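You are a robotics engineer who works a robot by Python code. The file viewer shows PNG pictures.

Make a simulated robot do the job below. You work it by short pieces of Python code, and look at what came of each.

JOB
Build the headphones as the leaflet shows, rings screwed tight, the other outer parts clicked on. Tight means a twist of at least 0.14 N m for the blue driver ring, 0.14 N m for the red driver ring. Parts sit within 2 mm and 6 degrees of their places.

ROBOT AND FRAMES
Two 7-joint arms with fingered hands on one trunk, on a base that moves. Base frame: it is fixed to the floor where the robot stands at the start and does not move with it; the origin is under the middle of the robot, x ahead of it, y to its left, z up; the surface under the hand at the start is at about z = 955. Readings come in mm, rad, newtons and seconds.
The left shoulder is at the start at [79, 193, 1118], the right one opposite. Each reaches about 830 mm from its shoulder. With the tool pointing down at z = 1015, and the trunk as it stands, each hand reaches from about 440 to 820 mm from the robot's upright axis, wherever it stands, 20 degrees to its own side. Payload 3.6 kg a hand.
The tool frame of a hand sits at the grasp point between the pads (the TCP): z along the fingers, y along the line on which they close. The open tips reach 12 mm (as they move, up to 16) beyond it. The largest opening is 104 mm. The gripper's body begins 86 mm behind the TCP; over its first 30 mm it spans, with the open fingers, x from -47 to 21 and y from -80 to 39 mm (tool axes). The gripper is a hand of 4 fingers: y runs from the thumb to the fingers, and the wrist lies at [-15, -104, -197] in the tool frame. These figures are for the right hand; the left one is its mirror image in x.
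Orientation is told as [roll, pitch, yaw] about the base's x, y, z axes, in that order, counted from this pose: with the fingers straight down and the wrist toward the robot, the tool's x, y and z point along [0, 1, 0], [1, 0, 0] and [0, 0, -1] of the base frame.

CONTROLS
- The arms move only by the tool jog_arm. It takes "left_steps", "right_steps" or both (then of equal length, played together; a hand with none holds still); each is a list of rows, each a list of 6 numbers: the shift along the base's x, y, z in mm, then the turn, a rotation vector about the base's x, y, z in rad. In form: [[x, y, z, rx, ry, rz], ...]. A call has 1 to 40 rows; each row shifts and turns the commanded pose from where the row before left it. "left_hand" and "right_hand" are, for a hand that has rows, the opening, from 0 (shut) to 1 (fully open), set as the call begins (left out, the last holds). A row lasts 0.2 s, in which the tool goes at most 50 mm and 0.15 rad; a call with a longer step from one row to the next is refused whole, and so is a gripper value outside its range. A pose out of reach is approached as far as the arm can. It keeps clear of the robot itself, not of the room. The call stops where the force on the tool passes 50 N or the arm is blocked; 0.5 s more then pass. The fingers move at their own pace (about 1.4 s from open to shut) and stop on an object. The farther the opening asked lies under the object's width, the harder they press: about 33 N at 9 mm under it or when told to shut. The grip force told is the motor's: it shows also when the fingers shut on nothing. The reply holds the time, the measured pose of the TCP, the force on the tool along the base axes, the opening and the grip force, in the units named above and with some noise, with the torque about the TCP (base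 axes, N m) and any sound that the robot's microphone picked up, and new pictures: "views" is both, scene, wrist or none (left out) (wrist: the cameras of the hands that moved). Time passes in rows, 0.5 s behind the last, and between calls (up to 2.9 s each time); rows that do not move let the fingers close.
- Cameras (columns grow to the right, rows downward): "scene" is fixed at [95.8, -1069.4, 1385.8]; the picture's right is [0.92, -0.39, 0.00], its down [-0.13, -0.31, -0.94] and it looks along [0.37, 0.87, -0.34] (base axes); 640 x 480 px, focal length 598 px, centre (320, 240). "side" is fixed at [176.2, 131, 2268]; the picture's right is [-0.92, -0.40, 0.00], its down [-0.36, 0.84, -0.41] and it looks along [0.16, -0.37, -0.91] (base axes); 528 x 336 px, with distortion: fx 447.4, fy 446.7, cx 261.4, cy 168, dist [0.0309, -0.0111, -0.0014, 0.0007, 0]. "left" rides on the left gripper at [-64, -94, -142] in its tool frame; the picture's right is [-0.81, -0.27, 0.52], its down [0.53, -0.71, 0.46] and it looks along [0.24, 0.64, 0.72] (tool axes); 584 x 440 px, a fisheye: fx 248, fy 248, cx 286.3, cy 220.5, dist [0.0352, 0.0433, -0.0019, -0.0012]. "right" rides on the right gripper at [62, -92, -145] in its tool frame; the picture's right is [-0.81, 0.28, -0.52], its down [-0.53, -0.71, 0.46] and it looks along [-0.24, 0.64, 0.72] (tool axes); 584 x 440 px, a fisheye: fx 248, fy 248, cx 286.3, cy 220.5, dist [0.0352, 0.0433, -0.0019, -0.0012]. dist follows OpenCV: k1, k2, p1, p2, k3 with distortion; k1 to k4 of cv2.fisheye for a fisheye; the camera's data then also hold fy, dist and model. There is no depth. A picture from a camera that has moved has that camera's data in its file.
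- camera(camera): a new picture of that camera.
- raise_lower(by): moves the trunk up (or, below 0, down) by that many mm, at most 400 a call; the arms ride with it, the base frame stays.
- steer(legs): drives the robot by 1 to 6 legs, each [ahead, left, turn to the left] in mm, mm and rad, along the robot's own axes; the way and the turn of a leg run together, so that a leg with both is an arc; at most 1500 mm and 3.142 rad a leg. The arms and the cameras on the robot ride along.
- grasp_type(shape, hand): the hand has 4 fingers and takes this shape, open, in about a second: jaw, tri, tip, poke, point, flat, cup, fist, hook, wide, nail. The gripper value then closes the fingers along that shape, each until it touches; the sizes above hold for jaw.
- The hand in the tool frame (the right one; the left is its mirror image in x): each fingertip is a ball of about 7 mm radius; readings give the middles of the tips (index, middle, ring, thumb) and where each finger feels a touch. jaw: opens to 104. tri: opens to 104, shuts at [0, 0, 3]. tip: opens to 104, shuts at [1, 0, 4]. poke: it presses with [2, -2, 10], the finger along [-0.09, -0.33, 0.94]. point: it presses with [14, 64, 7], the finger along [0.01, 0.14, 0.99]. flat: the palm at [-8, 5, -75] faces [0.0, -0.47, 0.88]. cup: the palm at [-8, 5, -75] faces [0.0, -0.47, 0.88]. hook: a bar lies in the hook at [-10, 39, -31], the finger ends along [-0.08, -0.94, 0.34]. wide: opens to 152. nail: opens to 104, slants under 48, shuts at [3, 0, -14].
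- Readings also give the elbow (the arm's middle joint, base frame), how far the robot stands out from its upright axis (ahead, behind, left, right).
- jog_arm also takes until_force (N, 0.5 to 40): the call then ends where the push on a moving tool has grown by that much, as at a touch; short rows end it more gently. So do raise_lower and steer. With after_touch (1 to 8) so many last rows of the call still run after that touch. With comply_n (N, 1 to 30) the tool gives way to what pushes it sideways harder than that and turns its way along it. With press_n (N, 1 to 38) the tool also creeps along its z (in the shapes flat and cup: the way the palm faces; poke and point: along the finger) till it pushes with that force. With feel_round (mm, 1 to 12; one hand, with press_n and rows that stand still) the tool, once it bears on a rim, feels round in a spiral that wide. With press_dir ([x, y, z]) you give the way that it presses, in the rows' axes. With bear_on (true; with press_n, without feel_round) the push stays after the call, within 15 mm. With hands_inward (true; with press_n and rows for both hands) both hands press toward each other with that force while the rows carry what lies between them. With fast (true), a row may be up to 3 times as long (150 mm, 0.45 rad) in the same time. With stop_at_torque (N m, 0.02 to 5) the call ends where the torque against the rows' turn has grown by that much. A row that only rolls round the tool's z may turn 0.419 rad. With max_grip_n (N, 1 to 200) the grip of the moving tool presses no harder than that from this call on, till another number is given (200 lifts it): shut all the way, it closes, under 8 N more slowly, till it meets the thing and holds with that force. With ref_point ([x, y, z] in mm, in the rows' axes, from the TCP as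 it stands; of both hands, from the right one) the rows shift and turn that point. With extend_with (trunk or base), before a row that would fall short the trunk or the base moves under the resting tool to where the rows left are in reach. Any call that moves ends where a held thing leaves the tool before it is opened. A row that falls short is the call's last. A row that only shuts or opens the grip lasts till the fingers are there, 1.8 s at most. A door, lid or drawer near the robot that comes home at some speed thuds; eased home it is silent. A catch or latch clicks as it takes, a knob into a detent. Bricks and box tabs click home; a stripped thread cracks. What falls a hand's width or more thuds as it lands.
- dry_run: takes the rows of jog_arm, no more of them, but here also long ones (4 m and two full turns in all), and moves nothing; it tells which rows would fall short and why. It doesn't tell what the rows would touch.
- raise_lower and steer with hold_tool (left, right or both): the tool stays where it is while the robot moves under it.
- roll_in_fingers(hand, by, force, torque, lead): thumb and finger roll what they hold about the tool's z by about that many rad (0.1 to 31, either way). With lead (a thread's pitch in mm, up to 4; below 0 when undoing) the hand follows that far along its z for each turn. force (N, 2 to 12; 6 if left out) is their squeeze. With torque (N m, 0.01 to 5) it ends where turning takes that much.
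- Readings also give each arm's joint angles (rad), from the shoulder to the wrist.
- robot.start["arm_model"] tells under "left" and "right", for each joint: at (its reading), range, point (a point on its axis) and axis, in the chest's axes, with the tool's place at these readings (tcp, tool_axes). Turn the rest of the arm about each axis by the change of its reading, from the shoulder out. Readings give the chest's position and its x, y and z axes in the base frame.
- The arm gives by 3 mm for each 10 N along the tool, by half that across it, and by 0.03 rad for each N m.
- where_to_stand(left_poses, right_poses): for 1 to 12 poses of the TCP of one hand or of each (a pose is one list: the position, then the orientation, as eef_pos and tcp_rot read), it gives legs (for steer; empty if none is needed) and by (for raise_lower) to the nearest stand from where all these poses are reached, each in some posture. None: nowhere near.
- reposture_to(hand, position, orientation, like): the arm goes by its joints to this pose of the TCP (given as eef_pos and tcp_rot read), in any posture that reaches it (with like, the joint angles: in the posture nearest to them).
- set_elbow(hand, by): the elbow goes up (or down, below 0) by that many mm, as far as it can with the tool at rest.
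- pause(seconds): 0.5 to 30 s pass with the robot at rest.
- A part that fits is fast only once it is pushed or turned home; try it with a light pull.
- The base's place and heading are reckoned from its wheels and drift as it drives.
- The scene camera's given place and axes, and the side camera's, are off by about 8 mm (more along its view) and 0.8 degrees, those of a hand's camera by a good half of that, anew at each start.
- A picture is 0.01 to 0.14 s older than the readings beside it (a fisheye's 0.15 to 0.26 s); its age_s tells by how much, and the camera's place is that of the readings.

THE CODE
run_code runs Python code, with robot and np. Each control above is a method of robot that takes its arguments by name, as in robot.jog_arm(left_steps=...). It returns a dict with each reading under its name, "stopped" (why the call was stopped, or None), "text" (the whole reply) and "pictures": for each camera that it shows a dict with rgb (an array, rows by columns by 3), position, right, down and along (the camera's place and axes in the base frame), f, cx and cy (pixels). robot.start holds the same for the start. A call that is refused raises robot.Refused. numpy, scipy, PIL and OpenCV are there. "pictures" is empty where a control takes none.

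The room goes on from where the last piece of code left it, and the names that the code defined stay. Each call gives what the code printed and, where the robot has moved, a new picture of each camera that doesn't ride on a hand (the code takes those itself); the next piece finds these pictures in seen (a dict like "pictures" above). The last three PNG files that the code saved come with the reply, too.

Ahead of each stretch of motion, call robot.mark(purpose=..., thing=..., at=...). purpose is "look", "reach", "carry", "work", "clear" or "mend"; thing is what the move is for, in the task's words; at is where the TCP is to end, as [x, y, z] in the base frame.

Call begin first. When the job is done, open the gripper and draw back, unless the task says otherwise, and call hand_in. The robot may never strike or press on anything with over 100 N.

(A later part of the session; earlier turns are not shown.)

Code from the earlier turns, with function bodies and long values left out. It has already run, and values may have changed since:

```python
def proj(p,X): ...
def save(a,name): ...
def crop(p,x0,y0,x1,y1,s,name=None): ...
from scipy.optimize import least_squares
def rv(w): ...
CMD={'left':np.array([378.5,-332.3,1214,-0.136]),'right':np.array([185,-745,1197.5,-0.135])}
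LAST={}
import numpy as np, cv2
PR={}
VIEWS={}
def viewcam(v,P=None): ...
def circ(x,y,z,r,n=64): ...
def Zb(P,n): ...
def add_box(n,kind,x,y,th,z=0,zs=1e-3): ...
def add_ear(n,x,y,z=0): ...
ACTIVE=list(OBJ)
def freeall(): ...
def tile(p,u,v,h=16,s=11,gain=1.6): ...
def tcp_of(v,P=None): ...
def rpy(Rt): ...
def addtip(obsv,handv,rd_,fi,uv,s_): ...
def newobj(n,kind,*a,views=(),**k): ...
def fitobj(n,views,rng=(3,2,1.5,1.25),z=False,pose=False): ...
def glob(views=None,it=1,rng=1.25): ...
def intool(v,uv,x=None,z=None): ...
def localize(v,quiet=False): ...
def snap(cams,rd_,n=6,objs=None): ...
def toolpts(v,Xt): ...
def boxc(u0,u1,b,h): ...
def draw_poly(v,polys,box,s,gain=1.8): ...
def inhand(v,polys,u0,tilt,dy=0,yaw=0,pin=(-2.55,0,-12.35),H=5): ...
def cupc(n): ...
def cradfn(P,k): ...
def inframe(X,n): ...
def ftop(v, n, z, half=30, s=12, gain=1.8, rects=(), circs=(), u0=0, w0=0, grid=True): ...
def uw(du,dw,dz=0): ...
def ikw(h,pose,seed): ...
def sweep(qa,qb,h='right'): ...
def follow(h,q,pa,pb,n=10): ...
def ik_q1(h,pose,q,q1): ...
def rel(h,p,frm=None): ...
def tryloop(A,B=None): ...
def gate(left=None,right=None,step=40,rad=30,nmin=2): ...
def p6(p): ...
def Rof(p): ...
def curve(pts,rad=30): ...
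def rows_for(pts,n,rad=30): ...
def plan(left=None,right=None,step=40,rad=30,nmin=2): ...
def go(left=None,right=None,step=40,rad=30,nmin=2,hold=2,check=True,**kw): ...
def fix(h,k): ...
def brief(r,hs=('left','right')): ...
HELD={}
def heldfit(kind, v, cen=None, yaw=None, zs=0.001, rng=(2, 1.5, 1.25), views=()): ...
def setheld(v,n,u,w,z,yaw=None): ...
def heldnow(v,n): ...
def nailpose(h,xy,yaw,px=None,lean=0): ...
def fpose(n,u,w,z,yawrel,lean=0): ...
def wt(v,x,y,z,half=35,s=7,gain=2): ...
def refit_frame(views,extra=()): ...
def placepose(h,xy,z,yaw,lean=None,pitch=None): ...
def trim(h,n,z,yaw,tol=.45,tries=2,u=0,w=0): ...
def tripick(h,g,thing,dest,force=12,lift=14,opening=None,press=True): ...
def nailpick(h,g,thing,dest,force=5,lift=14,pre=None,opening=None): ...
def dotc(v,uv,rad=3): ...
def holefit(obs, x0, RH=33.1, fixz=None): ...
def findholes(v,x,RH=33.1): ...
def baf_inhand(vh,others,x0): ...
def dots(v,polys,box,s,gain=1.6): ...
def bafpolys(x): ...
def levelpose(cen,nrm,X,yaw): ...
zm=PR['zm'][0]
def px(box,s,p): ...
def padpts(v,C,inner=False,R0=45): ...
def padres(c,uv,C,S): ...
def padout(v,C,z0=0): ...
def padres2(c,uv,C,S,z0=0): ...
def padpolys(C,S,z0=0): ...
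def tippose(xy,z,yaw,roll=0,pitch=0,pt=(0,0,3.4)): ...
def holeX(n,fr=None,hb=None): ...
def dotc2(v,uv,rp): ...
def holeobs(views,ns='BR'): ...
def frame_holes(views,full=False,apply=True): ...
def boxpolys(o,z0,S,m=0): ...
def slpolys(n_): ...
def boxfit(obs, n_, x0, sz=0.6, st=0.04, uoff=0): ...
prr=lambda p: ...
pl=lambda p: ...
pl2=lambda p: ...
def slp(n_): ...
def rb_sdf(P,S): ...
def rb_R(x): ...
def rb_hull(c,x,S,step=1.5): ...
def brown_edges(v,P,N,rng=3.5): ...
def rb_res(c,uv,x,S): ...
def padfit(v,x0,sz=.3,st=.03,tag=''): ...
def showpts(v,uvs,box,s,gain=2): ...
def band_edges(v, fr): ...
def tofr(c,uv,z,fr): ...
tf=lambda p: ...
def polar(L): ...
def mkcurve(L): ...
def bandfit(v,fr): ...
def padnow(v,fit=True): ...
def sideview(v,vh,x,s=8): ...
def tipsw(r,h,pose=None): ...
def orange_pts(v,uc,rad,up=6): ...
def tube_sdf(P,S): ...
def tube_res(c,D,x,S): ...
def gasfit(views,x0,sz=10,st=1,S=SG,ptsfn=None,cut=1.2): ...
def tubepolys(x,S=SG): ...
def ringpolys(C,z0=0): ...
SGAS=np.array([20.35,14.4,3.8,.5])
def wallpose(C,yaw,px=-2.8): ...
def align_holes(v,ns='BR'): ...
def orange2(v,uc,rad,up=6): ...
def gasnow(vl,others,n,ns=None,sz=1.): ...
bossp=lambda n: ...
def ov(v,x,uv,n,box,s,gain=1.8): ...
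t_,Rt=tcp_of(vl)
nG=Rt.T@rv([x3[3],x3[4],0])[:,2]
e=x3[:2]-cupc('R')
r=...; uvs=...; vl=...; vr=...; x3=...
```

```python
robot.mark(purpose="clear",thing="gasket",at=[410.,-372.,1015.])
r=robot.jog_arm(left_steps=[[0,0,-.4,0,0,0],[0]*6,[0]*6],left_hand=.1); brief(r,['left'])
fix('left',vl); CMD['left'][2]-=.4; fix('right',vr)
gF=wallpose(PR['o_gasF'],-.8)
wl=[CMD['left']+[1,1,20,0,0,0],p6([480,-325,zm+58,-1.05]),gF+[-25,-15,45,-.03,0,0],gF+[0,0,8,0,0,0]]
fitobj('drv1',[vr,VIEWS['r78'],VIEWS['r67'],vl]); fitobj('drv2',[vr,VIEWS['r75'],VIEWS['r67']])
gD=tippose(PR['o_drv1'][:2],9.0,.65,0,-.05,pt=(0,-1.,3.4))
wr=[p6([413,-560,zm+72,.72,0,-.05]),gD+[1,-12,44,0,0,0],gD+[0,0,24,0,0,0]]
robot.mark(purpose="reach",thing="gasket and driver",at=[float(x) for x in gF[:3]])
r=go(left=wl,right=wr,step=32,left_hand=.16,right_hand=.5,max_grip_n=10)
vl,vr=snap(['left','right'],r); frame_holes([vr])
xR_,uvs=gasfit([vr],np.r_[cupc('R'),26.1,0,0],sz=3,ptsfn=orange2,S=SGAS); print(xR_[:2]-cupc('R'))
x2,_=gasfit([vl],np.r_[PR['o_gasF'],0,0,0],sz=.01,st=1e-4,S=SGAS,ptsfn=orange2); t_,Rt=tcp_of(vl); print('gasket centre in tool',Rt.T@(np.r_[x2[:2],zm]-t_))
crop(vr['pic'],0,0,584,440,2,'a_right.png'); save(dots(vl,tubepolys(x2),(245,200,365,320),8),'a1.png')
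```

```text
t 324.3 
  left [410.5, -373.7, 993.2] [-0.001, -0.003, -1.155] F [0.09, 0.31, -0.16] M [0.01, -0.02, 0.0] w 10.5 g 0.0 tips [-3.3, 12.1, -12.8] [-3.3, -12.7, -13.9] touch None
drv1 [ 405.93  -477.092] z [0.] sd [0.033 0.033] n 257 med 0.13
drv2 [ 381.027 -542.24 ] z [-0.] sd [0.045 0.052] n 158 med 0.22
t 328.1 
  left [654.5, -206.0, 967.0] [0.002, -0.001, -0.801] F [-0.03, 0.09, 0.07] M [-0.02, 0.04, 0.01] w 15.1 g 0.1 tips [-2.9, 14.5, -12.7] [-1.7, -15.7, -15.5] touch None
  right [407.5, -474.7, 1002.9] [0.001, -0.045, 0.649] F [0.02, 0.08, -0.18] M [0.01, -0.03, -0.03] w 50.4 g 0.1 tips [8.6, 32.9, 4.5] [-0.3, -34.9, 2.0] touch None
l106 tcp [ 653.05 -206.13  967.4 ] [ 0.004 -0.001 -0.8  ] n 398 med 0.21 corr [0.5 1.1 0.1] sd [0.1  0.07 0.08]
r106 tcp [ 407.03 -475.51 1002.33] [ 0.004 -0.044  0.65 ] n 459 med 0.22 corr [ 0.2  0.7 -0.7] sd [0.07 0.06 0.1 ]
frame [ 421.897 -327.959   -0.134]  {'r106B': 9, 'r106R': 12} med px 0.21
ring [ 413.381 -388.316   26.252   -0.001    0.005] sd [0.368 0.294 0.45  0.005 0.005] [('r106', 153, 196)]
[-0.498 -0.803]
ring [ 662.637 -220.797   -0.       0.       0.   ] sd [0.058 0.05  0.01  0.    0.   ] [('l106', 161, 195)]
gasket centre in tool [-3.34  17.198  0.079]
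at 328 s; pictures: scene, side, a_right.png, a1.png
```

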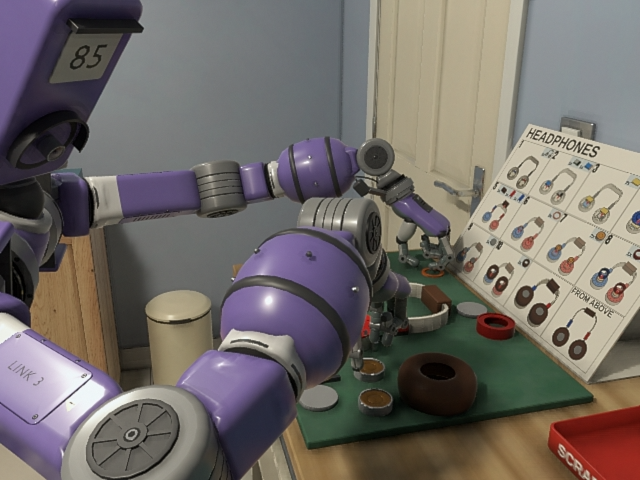

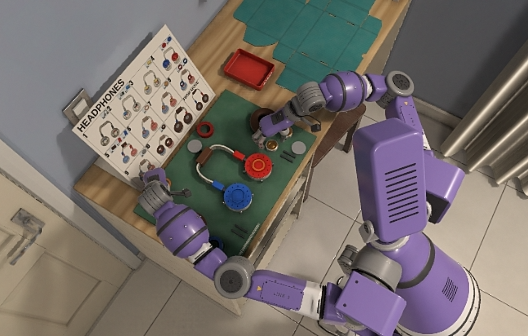

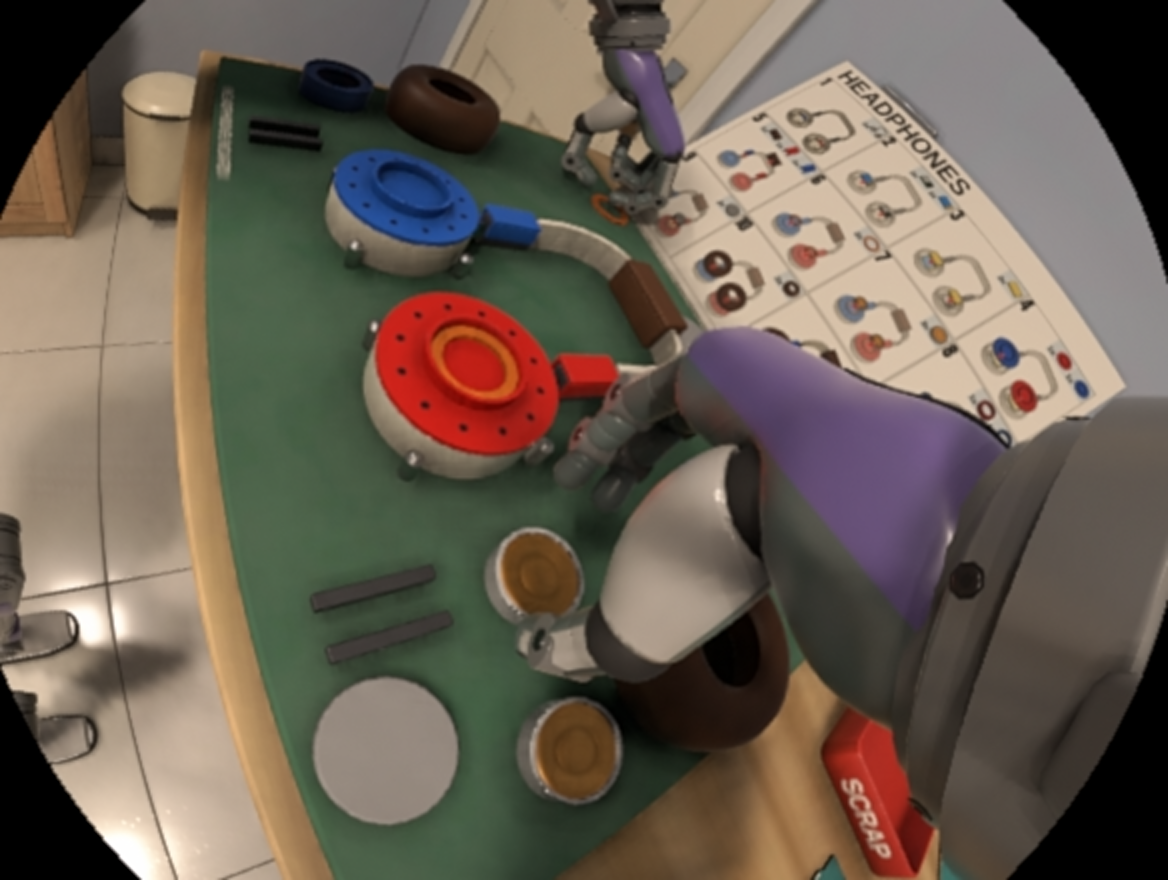

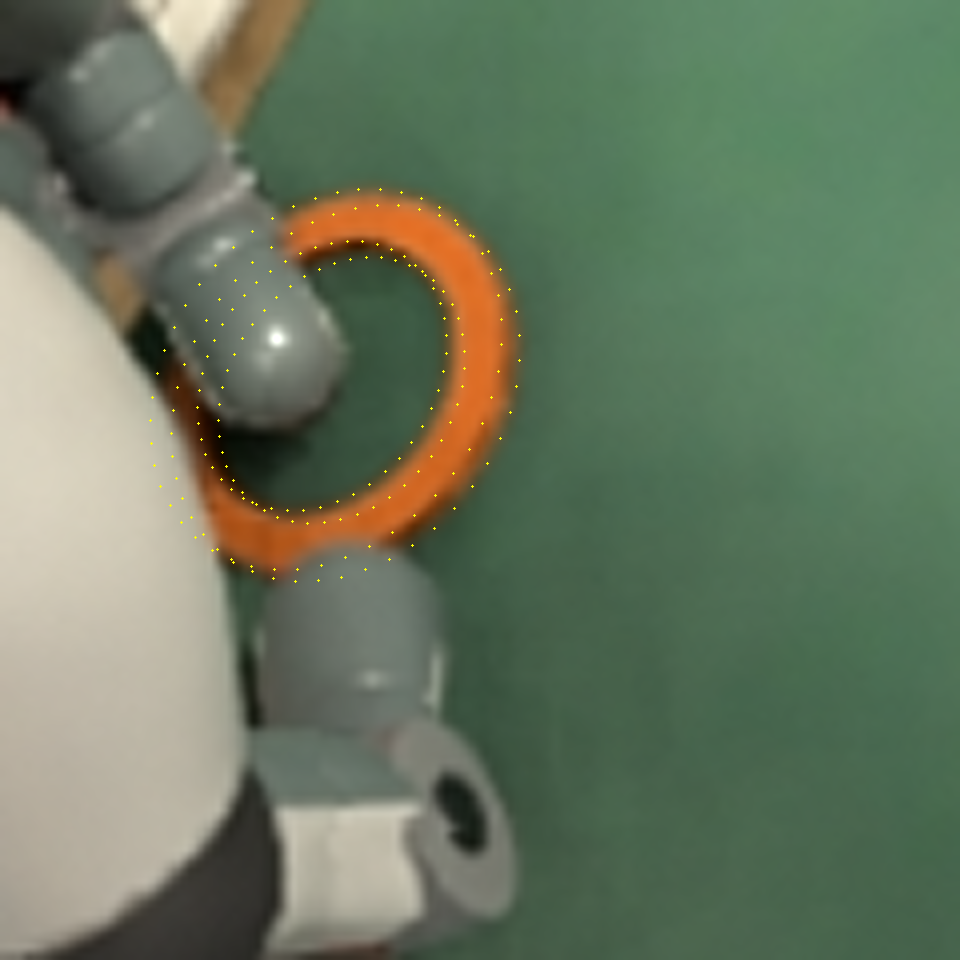

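```python
fix('left',vl); fix('right',vr); ACTIVE.remove('gasF')
gF=wallpose(x2,-.8)
r,ok=nailpick('left',gF,'gasket',np.r_[cupc('B'),zm+26],force=5,lift=12); LAST['r']=r
vl,vr2=snap(['left','right'],r); t_,Rt=tcp_of(vl)
X=t_+Rt@[-2,15.5,-5.5]; x3,uvs=gasfit([vl,vr2],np.r_[X[:2],X[2]-zm,0,0],sz=1,S=SGAS,ptsfn=orange2)
print('centre in tool',Rt.T@(np.r_[x3[:2],zm+x3[2]]-t_),'normal in tool',Rt.T@rv([x3[3],x3[4],0])[:,2])
save(dots(vl,tubepolys(x3),(245,200,365,320),8),'a1.png'); save(dots(vr2,tubepolys(x3),(270,65,340,125),14),'a2.png')
```

```text
t 329.0 
  left [653.2, -207.2, 962.6] [0.004, -0.001, -0.801] F [-0.2, -0.3, 0.2] M [-0.01, 0.03, 0.05] w 15.1 g 0.1 tips [-2.9, 14.5, -12.7] [-1.7, -15.7, -15.5] touch None
t 330.0 
  left [652.8, -207.6, 960.7] [0.002, -0.004, -0.799] F [0.17, -0.05, 1.08] M [-0.05, 0.0, -0.02] w 16.0 g 0.0 tips [-3.1, 15.0, -13.7] [-1.7, -15.7, -15.5] touch [[-6.4, 12.1, -6.5], None, None, [-1.8, -16.0, -6.8]]
t 331.2 
  left [653.6, -208.9, 960.8] [0.001, -0.004, -0.802] F [1.34, -0.82, 3.64] M [-0.05, 0.01, 0.02] w 0.0 g 2.6 tips [-3.6, 6.7, -13.1] [-1.9, -8.9, -14.2] touch [[-4.6, 7.0, -6.8], None, None, [1.0, -3.4, -6.5]]
t 332.2 
  left [653.5, -208.9, 970.8] [-0.003, -0.001, -0.8] F [-0.59, 0.23, -0.03] M [-0.01, -0.02, 0.02] w 0.0 g 4.9 tips [-4.6, 6.4, -14.0] [-3.2, -8.9, -15.5] touch [[0.0, 0.4, -8.0], None, None, [1.2, -3.6, -7.1]]
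l107 tcp [ 651.88 -207.3   970.76] [-0.001 -0.001 -0.799] n 334 med 0.16 corr [-0.6  1.2  0.9] sd [0.15 0.11 0.1 ]
r107 tcp [ 407.63 -475.62 1002.31] [ 0.004 -0.044  0.649] n 407 med 0.21 corr [ 0.8  0.4 -0.8] sd [0.07 0.07 0.09]
ring [ 663.069 -220.994    7.125   -0.004   -0.052] sd [0.177 0.095 0.27  0.011 0.01 ] [('l107', 111, 131), ('r107', 46, 51)]
centre in tool [-1.539 17.616 -3.661] normal in tool [-0.036 -0.038 -0.999]
at 332 s; pictures: scene, side, a1.png, a2.png
```

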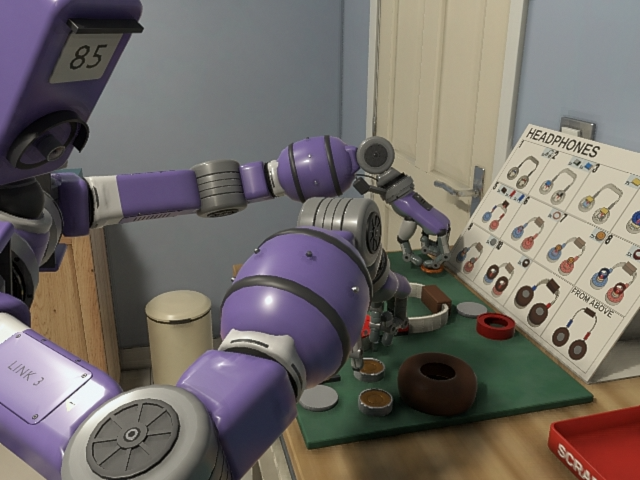

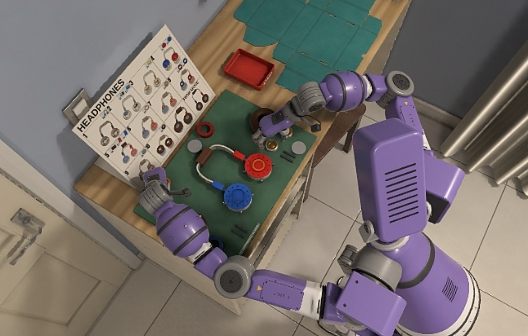

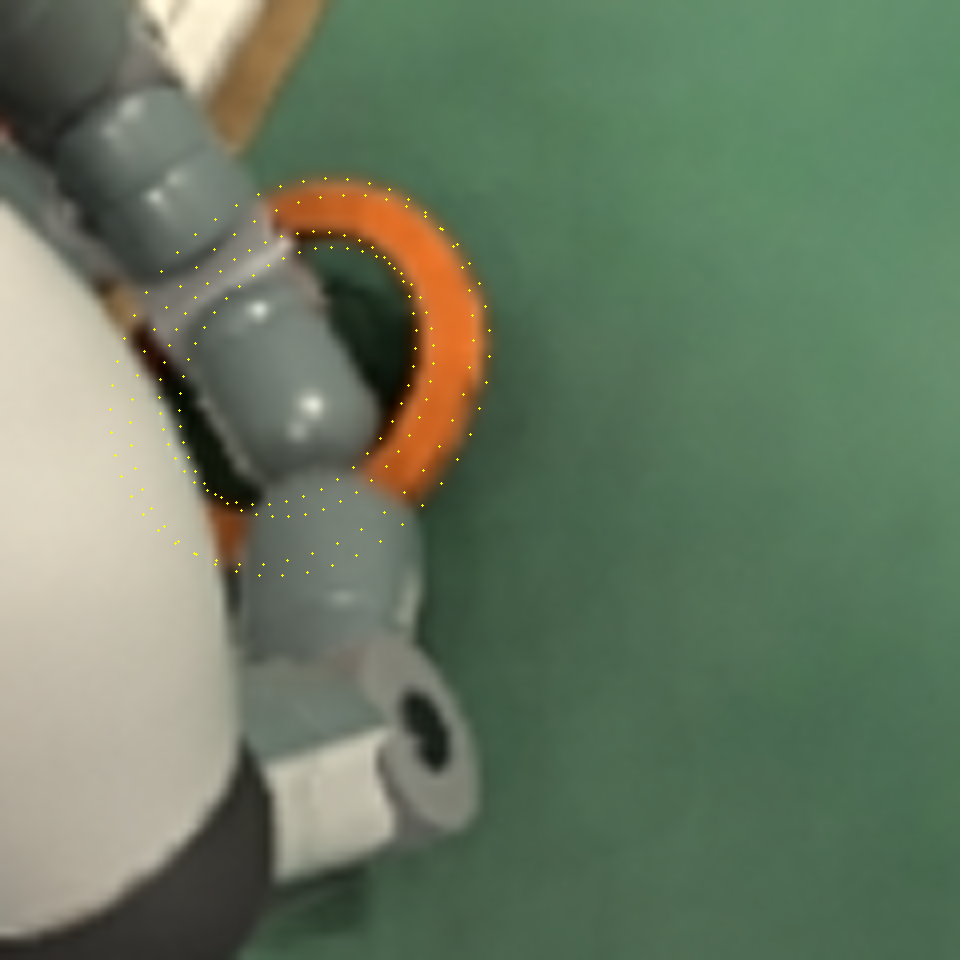

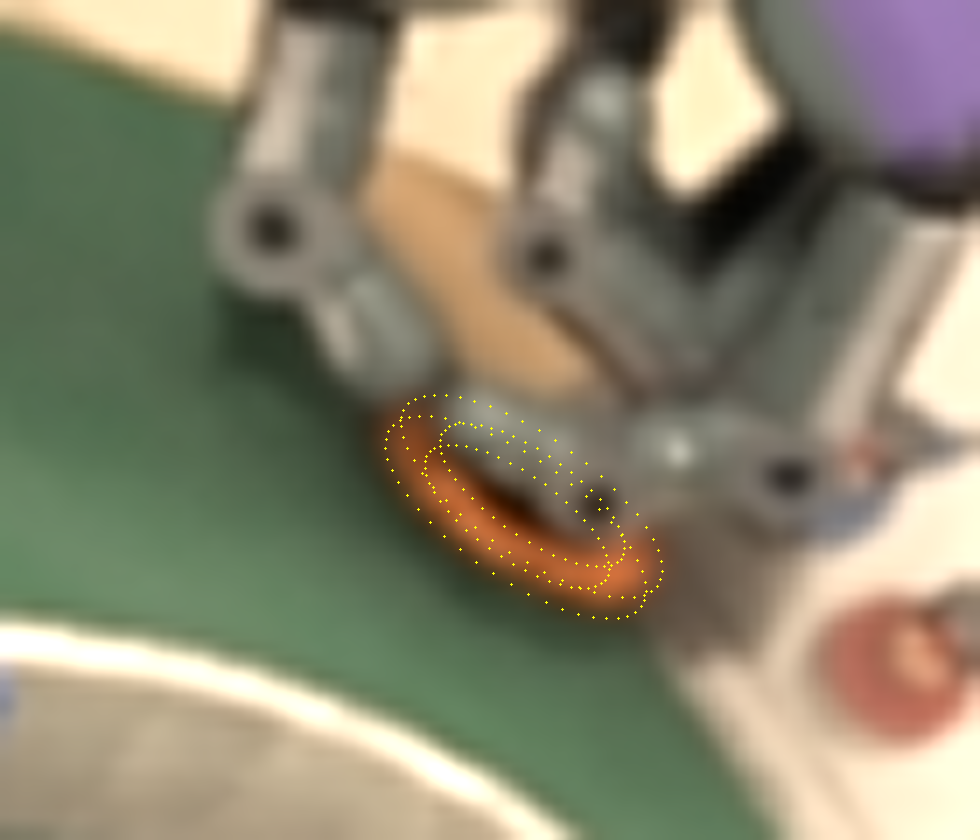

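```python
HELD['left']=dict(cen=np.array([-1.8,16.3,-5.]),yaw=None); nG=np.array([-.02,-.01,-1.]); fix('left',vl)
g=placepose('left',cupc('B'),37.5,-.9,0,.06); print(g)
wl=[CMD['left']+[-6,-2,22,0,0,0],CMD['left']+[-70,-20,42,-.03,0,.02],g+[45,10,14,0,0,0],g+[4,1,5,0,0,0],g]
wr=[gD+[0,0,1.5,0,0,0]]
robot.mark(purpose="carry",thing="gasket",at=[float(x) for x in g[:3]])
r=go(left=wl,right=wr,step=24)
vl,vr=snap(['left','right'],r); frame_holes([vl,vr]); x3,uvs=gasnow(vl,[vr],'B',sz=1.)
print('driver pose error',gD[:3]-tcp_of(vr)[0])
c=viewcam(vr); u_=proj(c,np.r_[cupc('B'),zm+33]).astype(int); boxB=(u_[0]-30,u_[1]-28,u_[0]+30,u_[1]+27)
save(ov(vl,x3,uvs[0],'B',(250,210,330,295),11),'a1.png'); save(ov(vr,x3,uvs[1],'B',boxB,16),'a2.png'); crop(vr['pic'],220,200,380,350,6,'a_right.png')
```

```text
[ 421.024 -254.307 1000.805   -0.9      0.       0.06 ]
t 335.7 
  left [423.1, -255.3, 999.4] [-0.001, 0.061, -0.896] F [-0.1, 0.28, -0.29] M [-0.03, 0.03, 0.0] w 0.0 g 5.4 tips [-4.6, 6.4, -14.0] [-1.6, -9.2, -14.5] touch [[-0.3, 0.8, -8.5], None, None, [-0.6, -2.7, -8.3]]
  right [407.5, -475.4, 981.7] [0.001, -0.045, 0.649] F [-0.01, 0.34, -0.49] M [0.0, 0.0, 0.02] w 50.4 g 0.0 tips [8.6, 32.9, 4.5] [-0.3, -34.9, 2.0] touch None
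l108 tcp [ 420.97 -256.82  999.17] [ 0.001  0.059 -0.892] n 468 med 0.2 corr [-0.6 -1.3 -0.4] sd [0.13 0.11 0.15]
r108 tcp [ 407.8  -476.78  980.24] [ 0.003 -0.045  0.65 ] n 432 med 0.24 corr [ 0.1 -0.8 -1.3] sd [0.06 0.05 0.08]
frame [ 421.367 -328.283   -0.132]  {'l108B': 6, 'l108R': 11, 'r108B': 6, 'r108R': 11} med px 0.35
l108 aligned on 6 holes, shift [-0.06  0.54  0.56]
r108 aligned on 6 holes, shift [-2.27 -1.81  0.15]
ring [ 429.585 -270.254   36.859    0.064   -0.08 ] sd [0.101 0.129 0.197 0.011 0.011] [('l108', 55, 125), ('r108', 53, 98)]
in tool [-2.03 15.98 -5.41] [-0.101 -0.059 -0.993] | offset along x,y tool -0.72 1.4 z 36.86 base [ 0.32 -1.54]
driver pose error [ 1.048  1.995 -0.612]
at 336 s; pictures: scene, side, a1.png, a2.png, a_right.png
```

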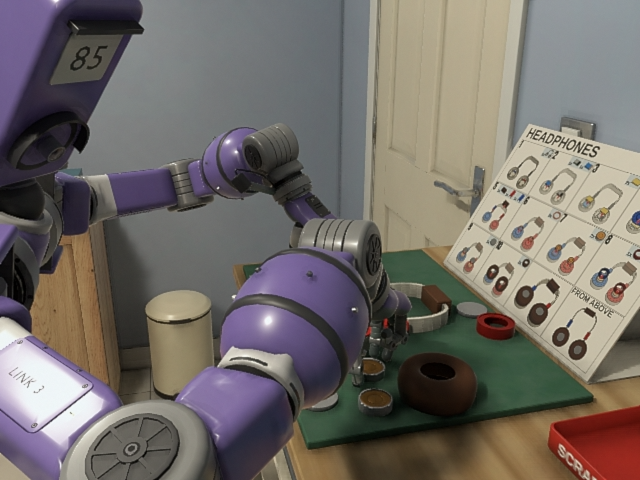

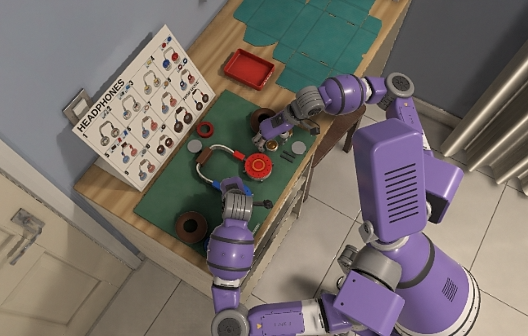

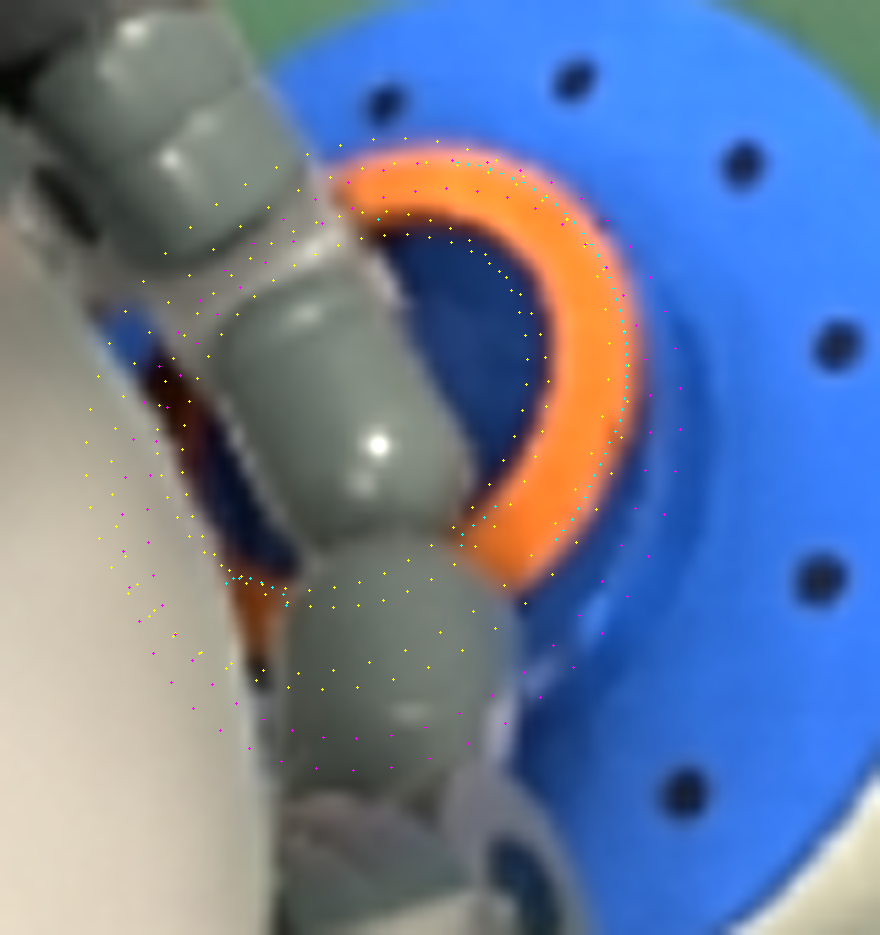

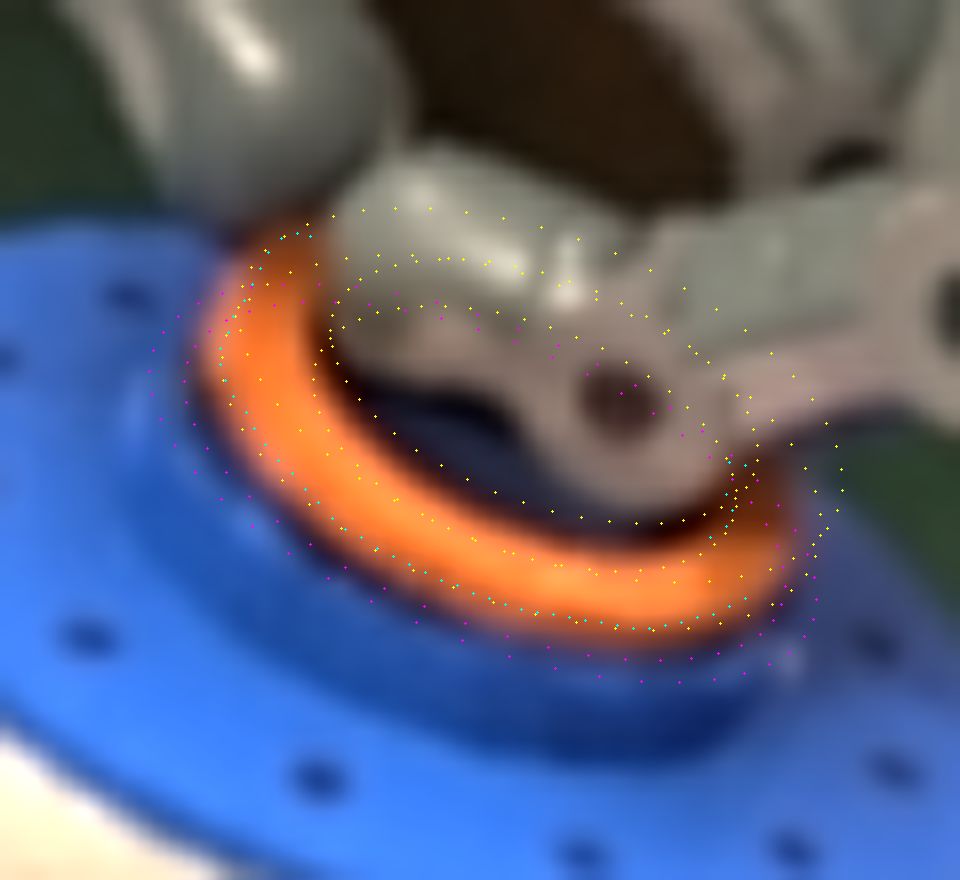

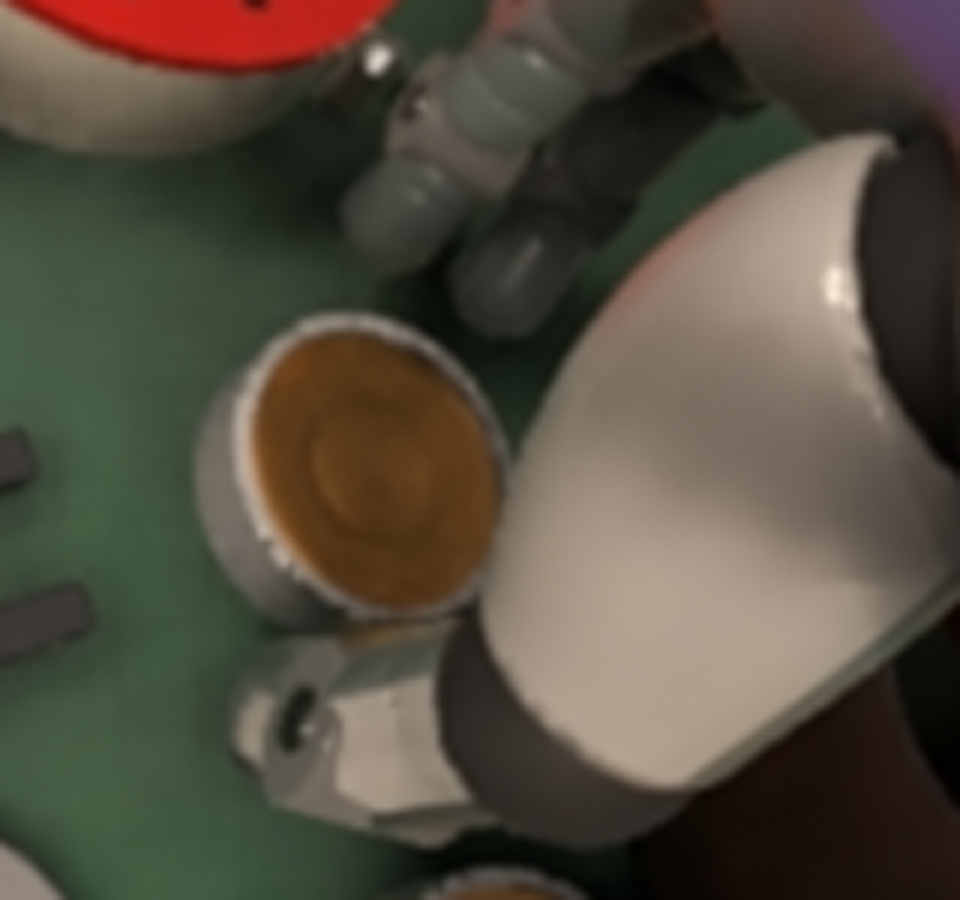

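```python
def orange3(v,uc,rad,up=6):
    x0,y0=max(0,int(uc[0]-rad)),max(0,int(uc[1]-rad)); im=v['pic']['rgb'][y0:int(uc[1]+rad),x0:int(uc[0]+rad)].astype(np.float32)
    big=cv2.resize(im,None,fx=up,fy=up,interpolation=cv2.INTER_CUBIC); R_,G_,B_=big[...,0],big[...,1],big[...,2]
    org=(R_>1.5*G_)&(G_>1.3*B_)&(R_>45); D=R_-.6*G_
    loc_=cv2.dilate(np.where(org,D,0).astype(np.float32),np.ones((4*up+1,4*up+1),np.uint8))
    m=((D>.38*loc_)&(loc_>25)&(R_>1.15*G_)).astype(np.uint8)
    n_,lab=cv2.connectedComponents(m); keep=[k for k in range(1,n_) if (org&(lab==k)).sum()>30*up]; m=np.isin(lab,keep).astype(np.uint8)
    cs,_=cv2.findContours(m,cv2.RETR_LIST,cv2.CHAIN_APPROX_NONE); P=np.vstack([c[::up,0] for c in cs if len(c)>4*up]).astype(float)
    return (P+.5)/up-.5+[x0,y0]
orange_red=orange2; orange2=orange3
x3,uvs=gasnow(vl,[vr],'B',sz=1.)
save(ov(vl,x3,uvs[0],'B',(250,210,330,295),11),'a1.png'); save(ov(vr,x3,uvs[1],'B',boxB,16),'a2.png')
```

```text
l108 aligned on 6 holes, shift [-0.14  0.07  0.24]
r108 aligned on 6 holes, shift [-0.34 -0.65  0.25]
ring [ 427.89  -270.747   36.817    0.148   -0.015] sd [0.093 0.05  0.144 0.007 0.008] [('l108', 121, 147), ('r108', 98, 128)]
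in tool [-3.6  15.44 -5.09] [-0.103  0.047 -0.994] | offset along x,y tool -2.35 0.73 z 36.82 base [-1.38 -2.03]
at 336 s; pictures: a1.png, a2.png
```

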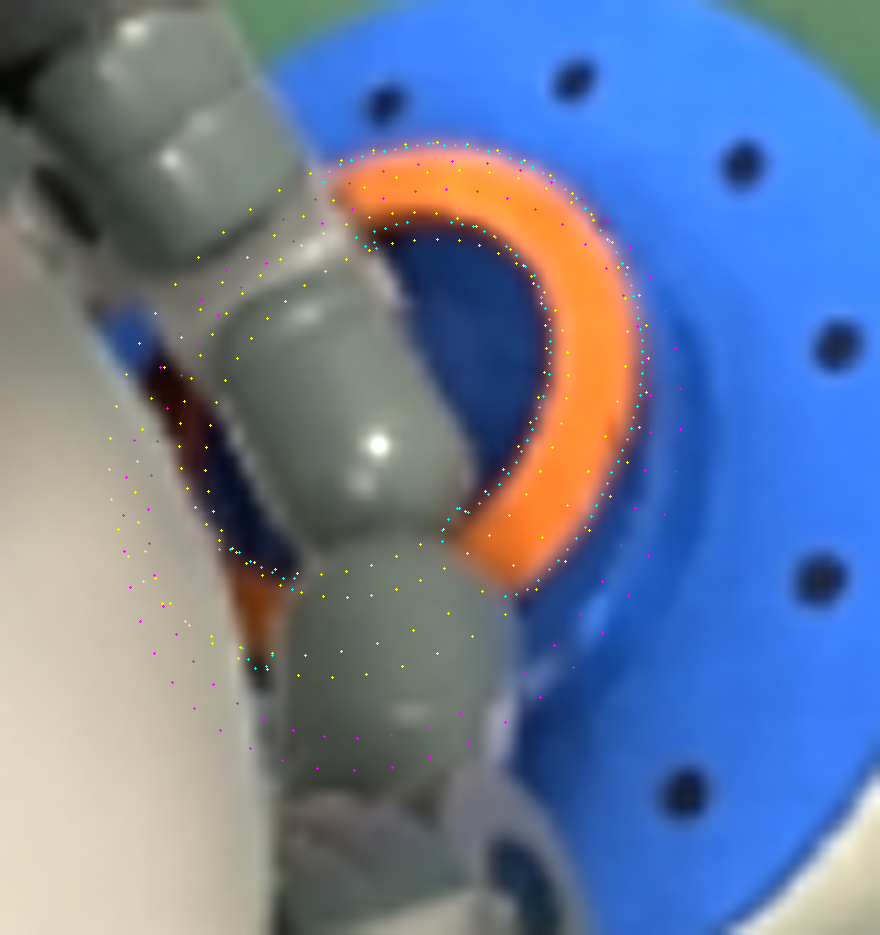

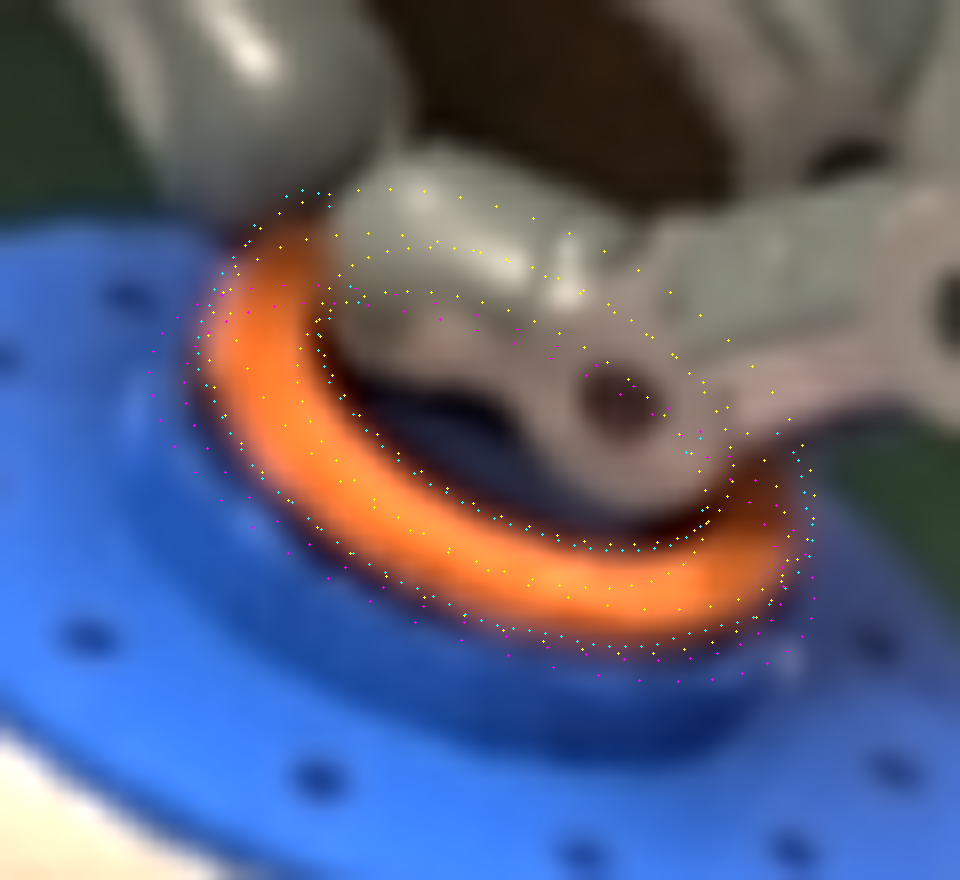

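```python
t_,Rt=tcp_of(vl); HELD['left']['cen']=Rt.T@(np.r_[x3[:2],zm+x3[2]]-t_); nG=Rt.T@rv([x3[3],x3[4],0])[:,2]
CMD['left']=np.r_[t_,-.9,0,.06]
g=placepose('left',cupc('B'),35.8,-.9,-.06,.05)
r=go(left=[g],step=10,nmin=1)
vl,vr=snap(['left','right'],r); x3,uvs=gasnow(vl,[vr],'B',sz=.5); e=x3[:2]-cupc('B')
save(ov(vl,x3,uvs[0],'B',(250,210,330,295),11),'a1.png'); save(ov(vr,x3,uvs[1],'B',boxB,16),'a2.png')
```

```text
t 336.8 
  left [423.9, -253.6, 998.5] [-0.058, 0.049, -0.901] F [0.14, 0.56, -0.09] M [0.01, 0.02, -0.01] w 0.0 g 5.3 tips [-4.6, 6.4, -14.0] [-1.6, -9.2, -14.5] touch [[0.4, 1.3, -7.6], None, None, [-0.4, -3.0, -8.1]]
l109 tcp [ 421.24 -254.86  998.43] [-0.056  0.049 -0.895] n 472 med 0.2 corr [-1.1 -1.8 -1.5] sd [0.15 0.11 0.16]
r109 tcp [ 407.94 -476.74  980.6 ] [ 0.009 -0.044  0.65 ] n 459 med 0.22 corr [ 0.5 -1.  -1.1] sd [0.03 0.05 0.07]
l109 aligned on 6 holes, shift [-0.09  0.43  0.27]
r109 aligned on 7 holes, shift [-3.25 -3.84  0.33]
ring [ 428.721 -268.957   35.392    0.094    0.021] sd [0.079 0.053 0.126 0.007 0.008] [('l109', 120, 144), ('r109', 95, 125)]
in tool [-3.45 15.84 -4.6 ] [-0.097  0.037 -0.995] | offset along x,y tool -0.58 -0.15 z 35.39 base [-0.55 -0.24]
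at 337 s; pictures: scene, side, a1.png, a2.png
```

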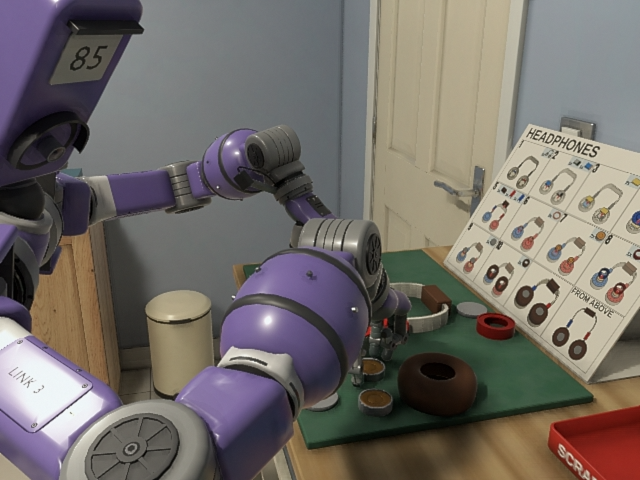

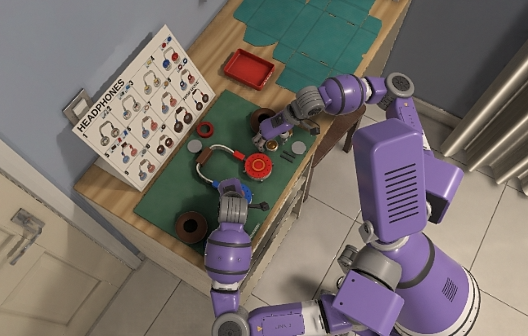

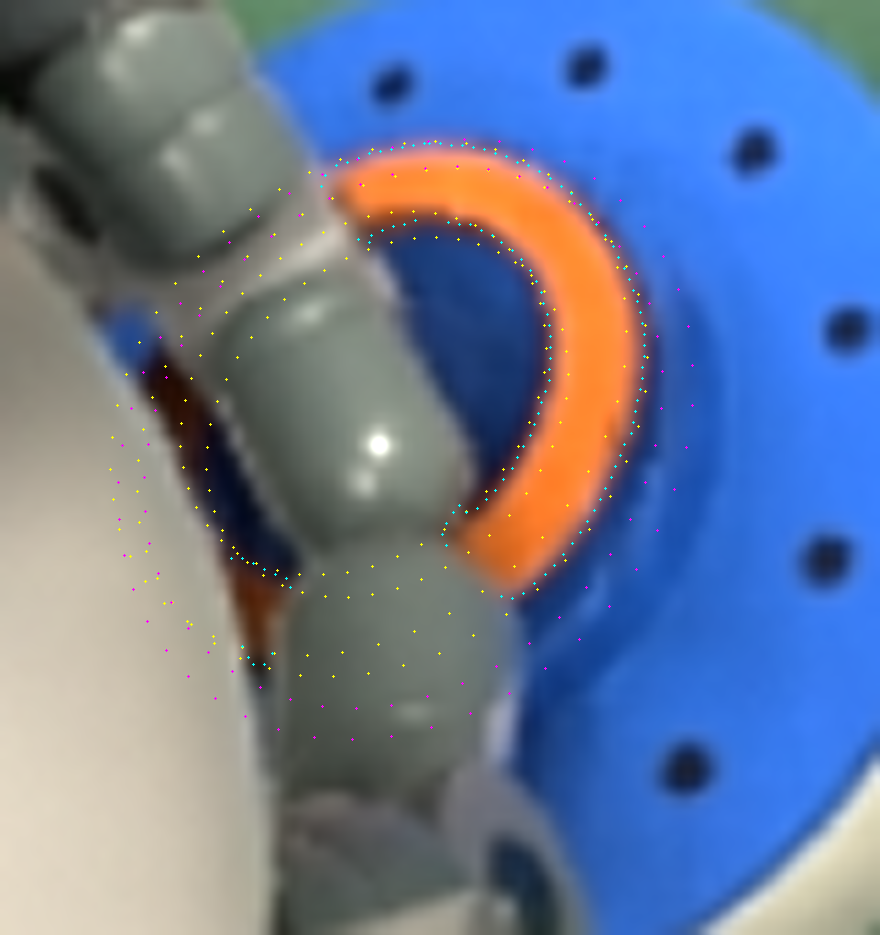

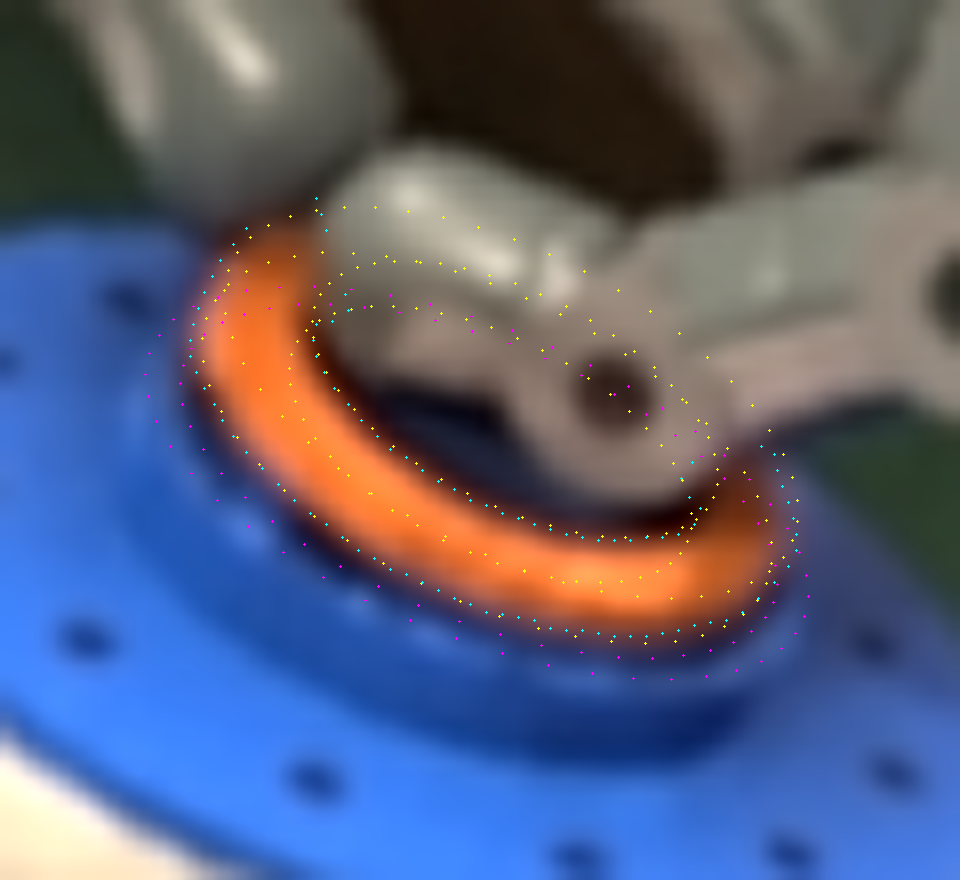

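```python
r=robot.jog_arm(left_steps=[[.55,.3,-.4,0,0,0],[0,0,-1.3,0,0,0],[0,0,-1.6,0,0,0],[0,0,-1.6,0,0,0],[0]*6,[0]*6],until_force=2); brief(r,['left']); LAST['r']=r
vl,vr=snap(['left','right'],r); x3,uvs=gasnow(vl,[vr],'B',sz=.5)
save(ov(vl,x3,uvs[0],'B',(250,210,330,295),11),'a1.png'); save(ov(vr,x3,uvs[1],'B',boxB,16),'a2.png')
```

```text
t 338.2 
  left [423.5, -252.8, 994.9] [-0.058, 0.049, -0.901] F [0.11, 0.12, 0.27] M [0.0, 0.01, 0.04] w 0.0 g 5.0 tips [-4.6, 6.4, -14.0] [-1.6, -9.2, -14.5] touch [[-0.2, 0.8, -7.8], None, None, [-0.1, -3.3, -7.6]]
l110 tcp [ 422.07 -254.37  993.48] [-0.056  0.048 -0.895] n 483 med 0.22 corr [-0.6 -0.9 -1.1] sd [0.16 0.11 0.16]
r110 tcp [ 407.87 -476.63  980.45] [ 0.003 -0.045  0.65 ] n 421 med 0.22 corr [ 0.2 -0.7 -1.4] sd [0.06 0.05 0.08]
l110 aligned on 6 holes, shift [-0.16  0.4   0.38]
r110 aligned on 5 holes, shift [-2.08 -2.16  0.17]
ring [ 428.744 -268.143   31.547    0.094    0.027] sd [0.095 0.062 0.133 0.007 0.007] [('l110', 121, 146), ('r110', 97, 116)]
in tool [-3.85 15.05 -5.53] [-0.094  0.042 -0.995] | offset along x,y tool -0.05 -0.77 z 31.55 base [-0.52  0.57]
at 338 s; pictures: scene, side, a1.png, a2.png
```

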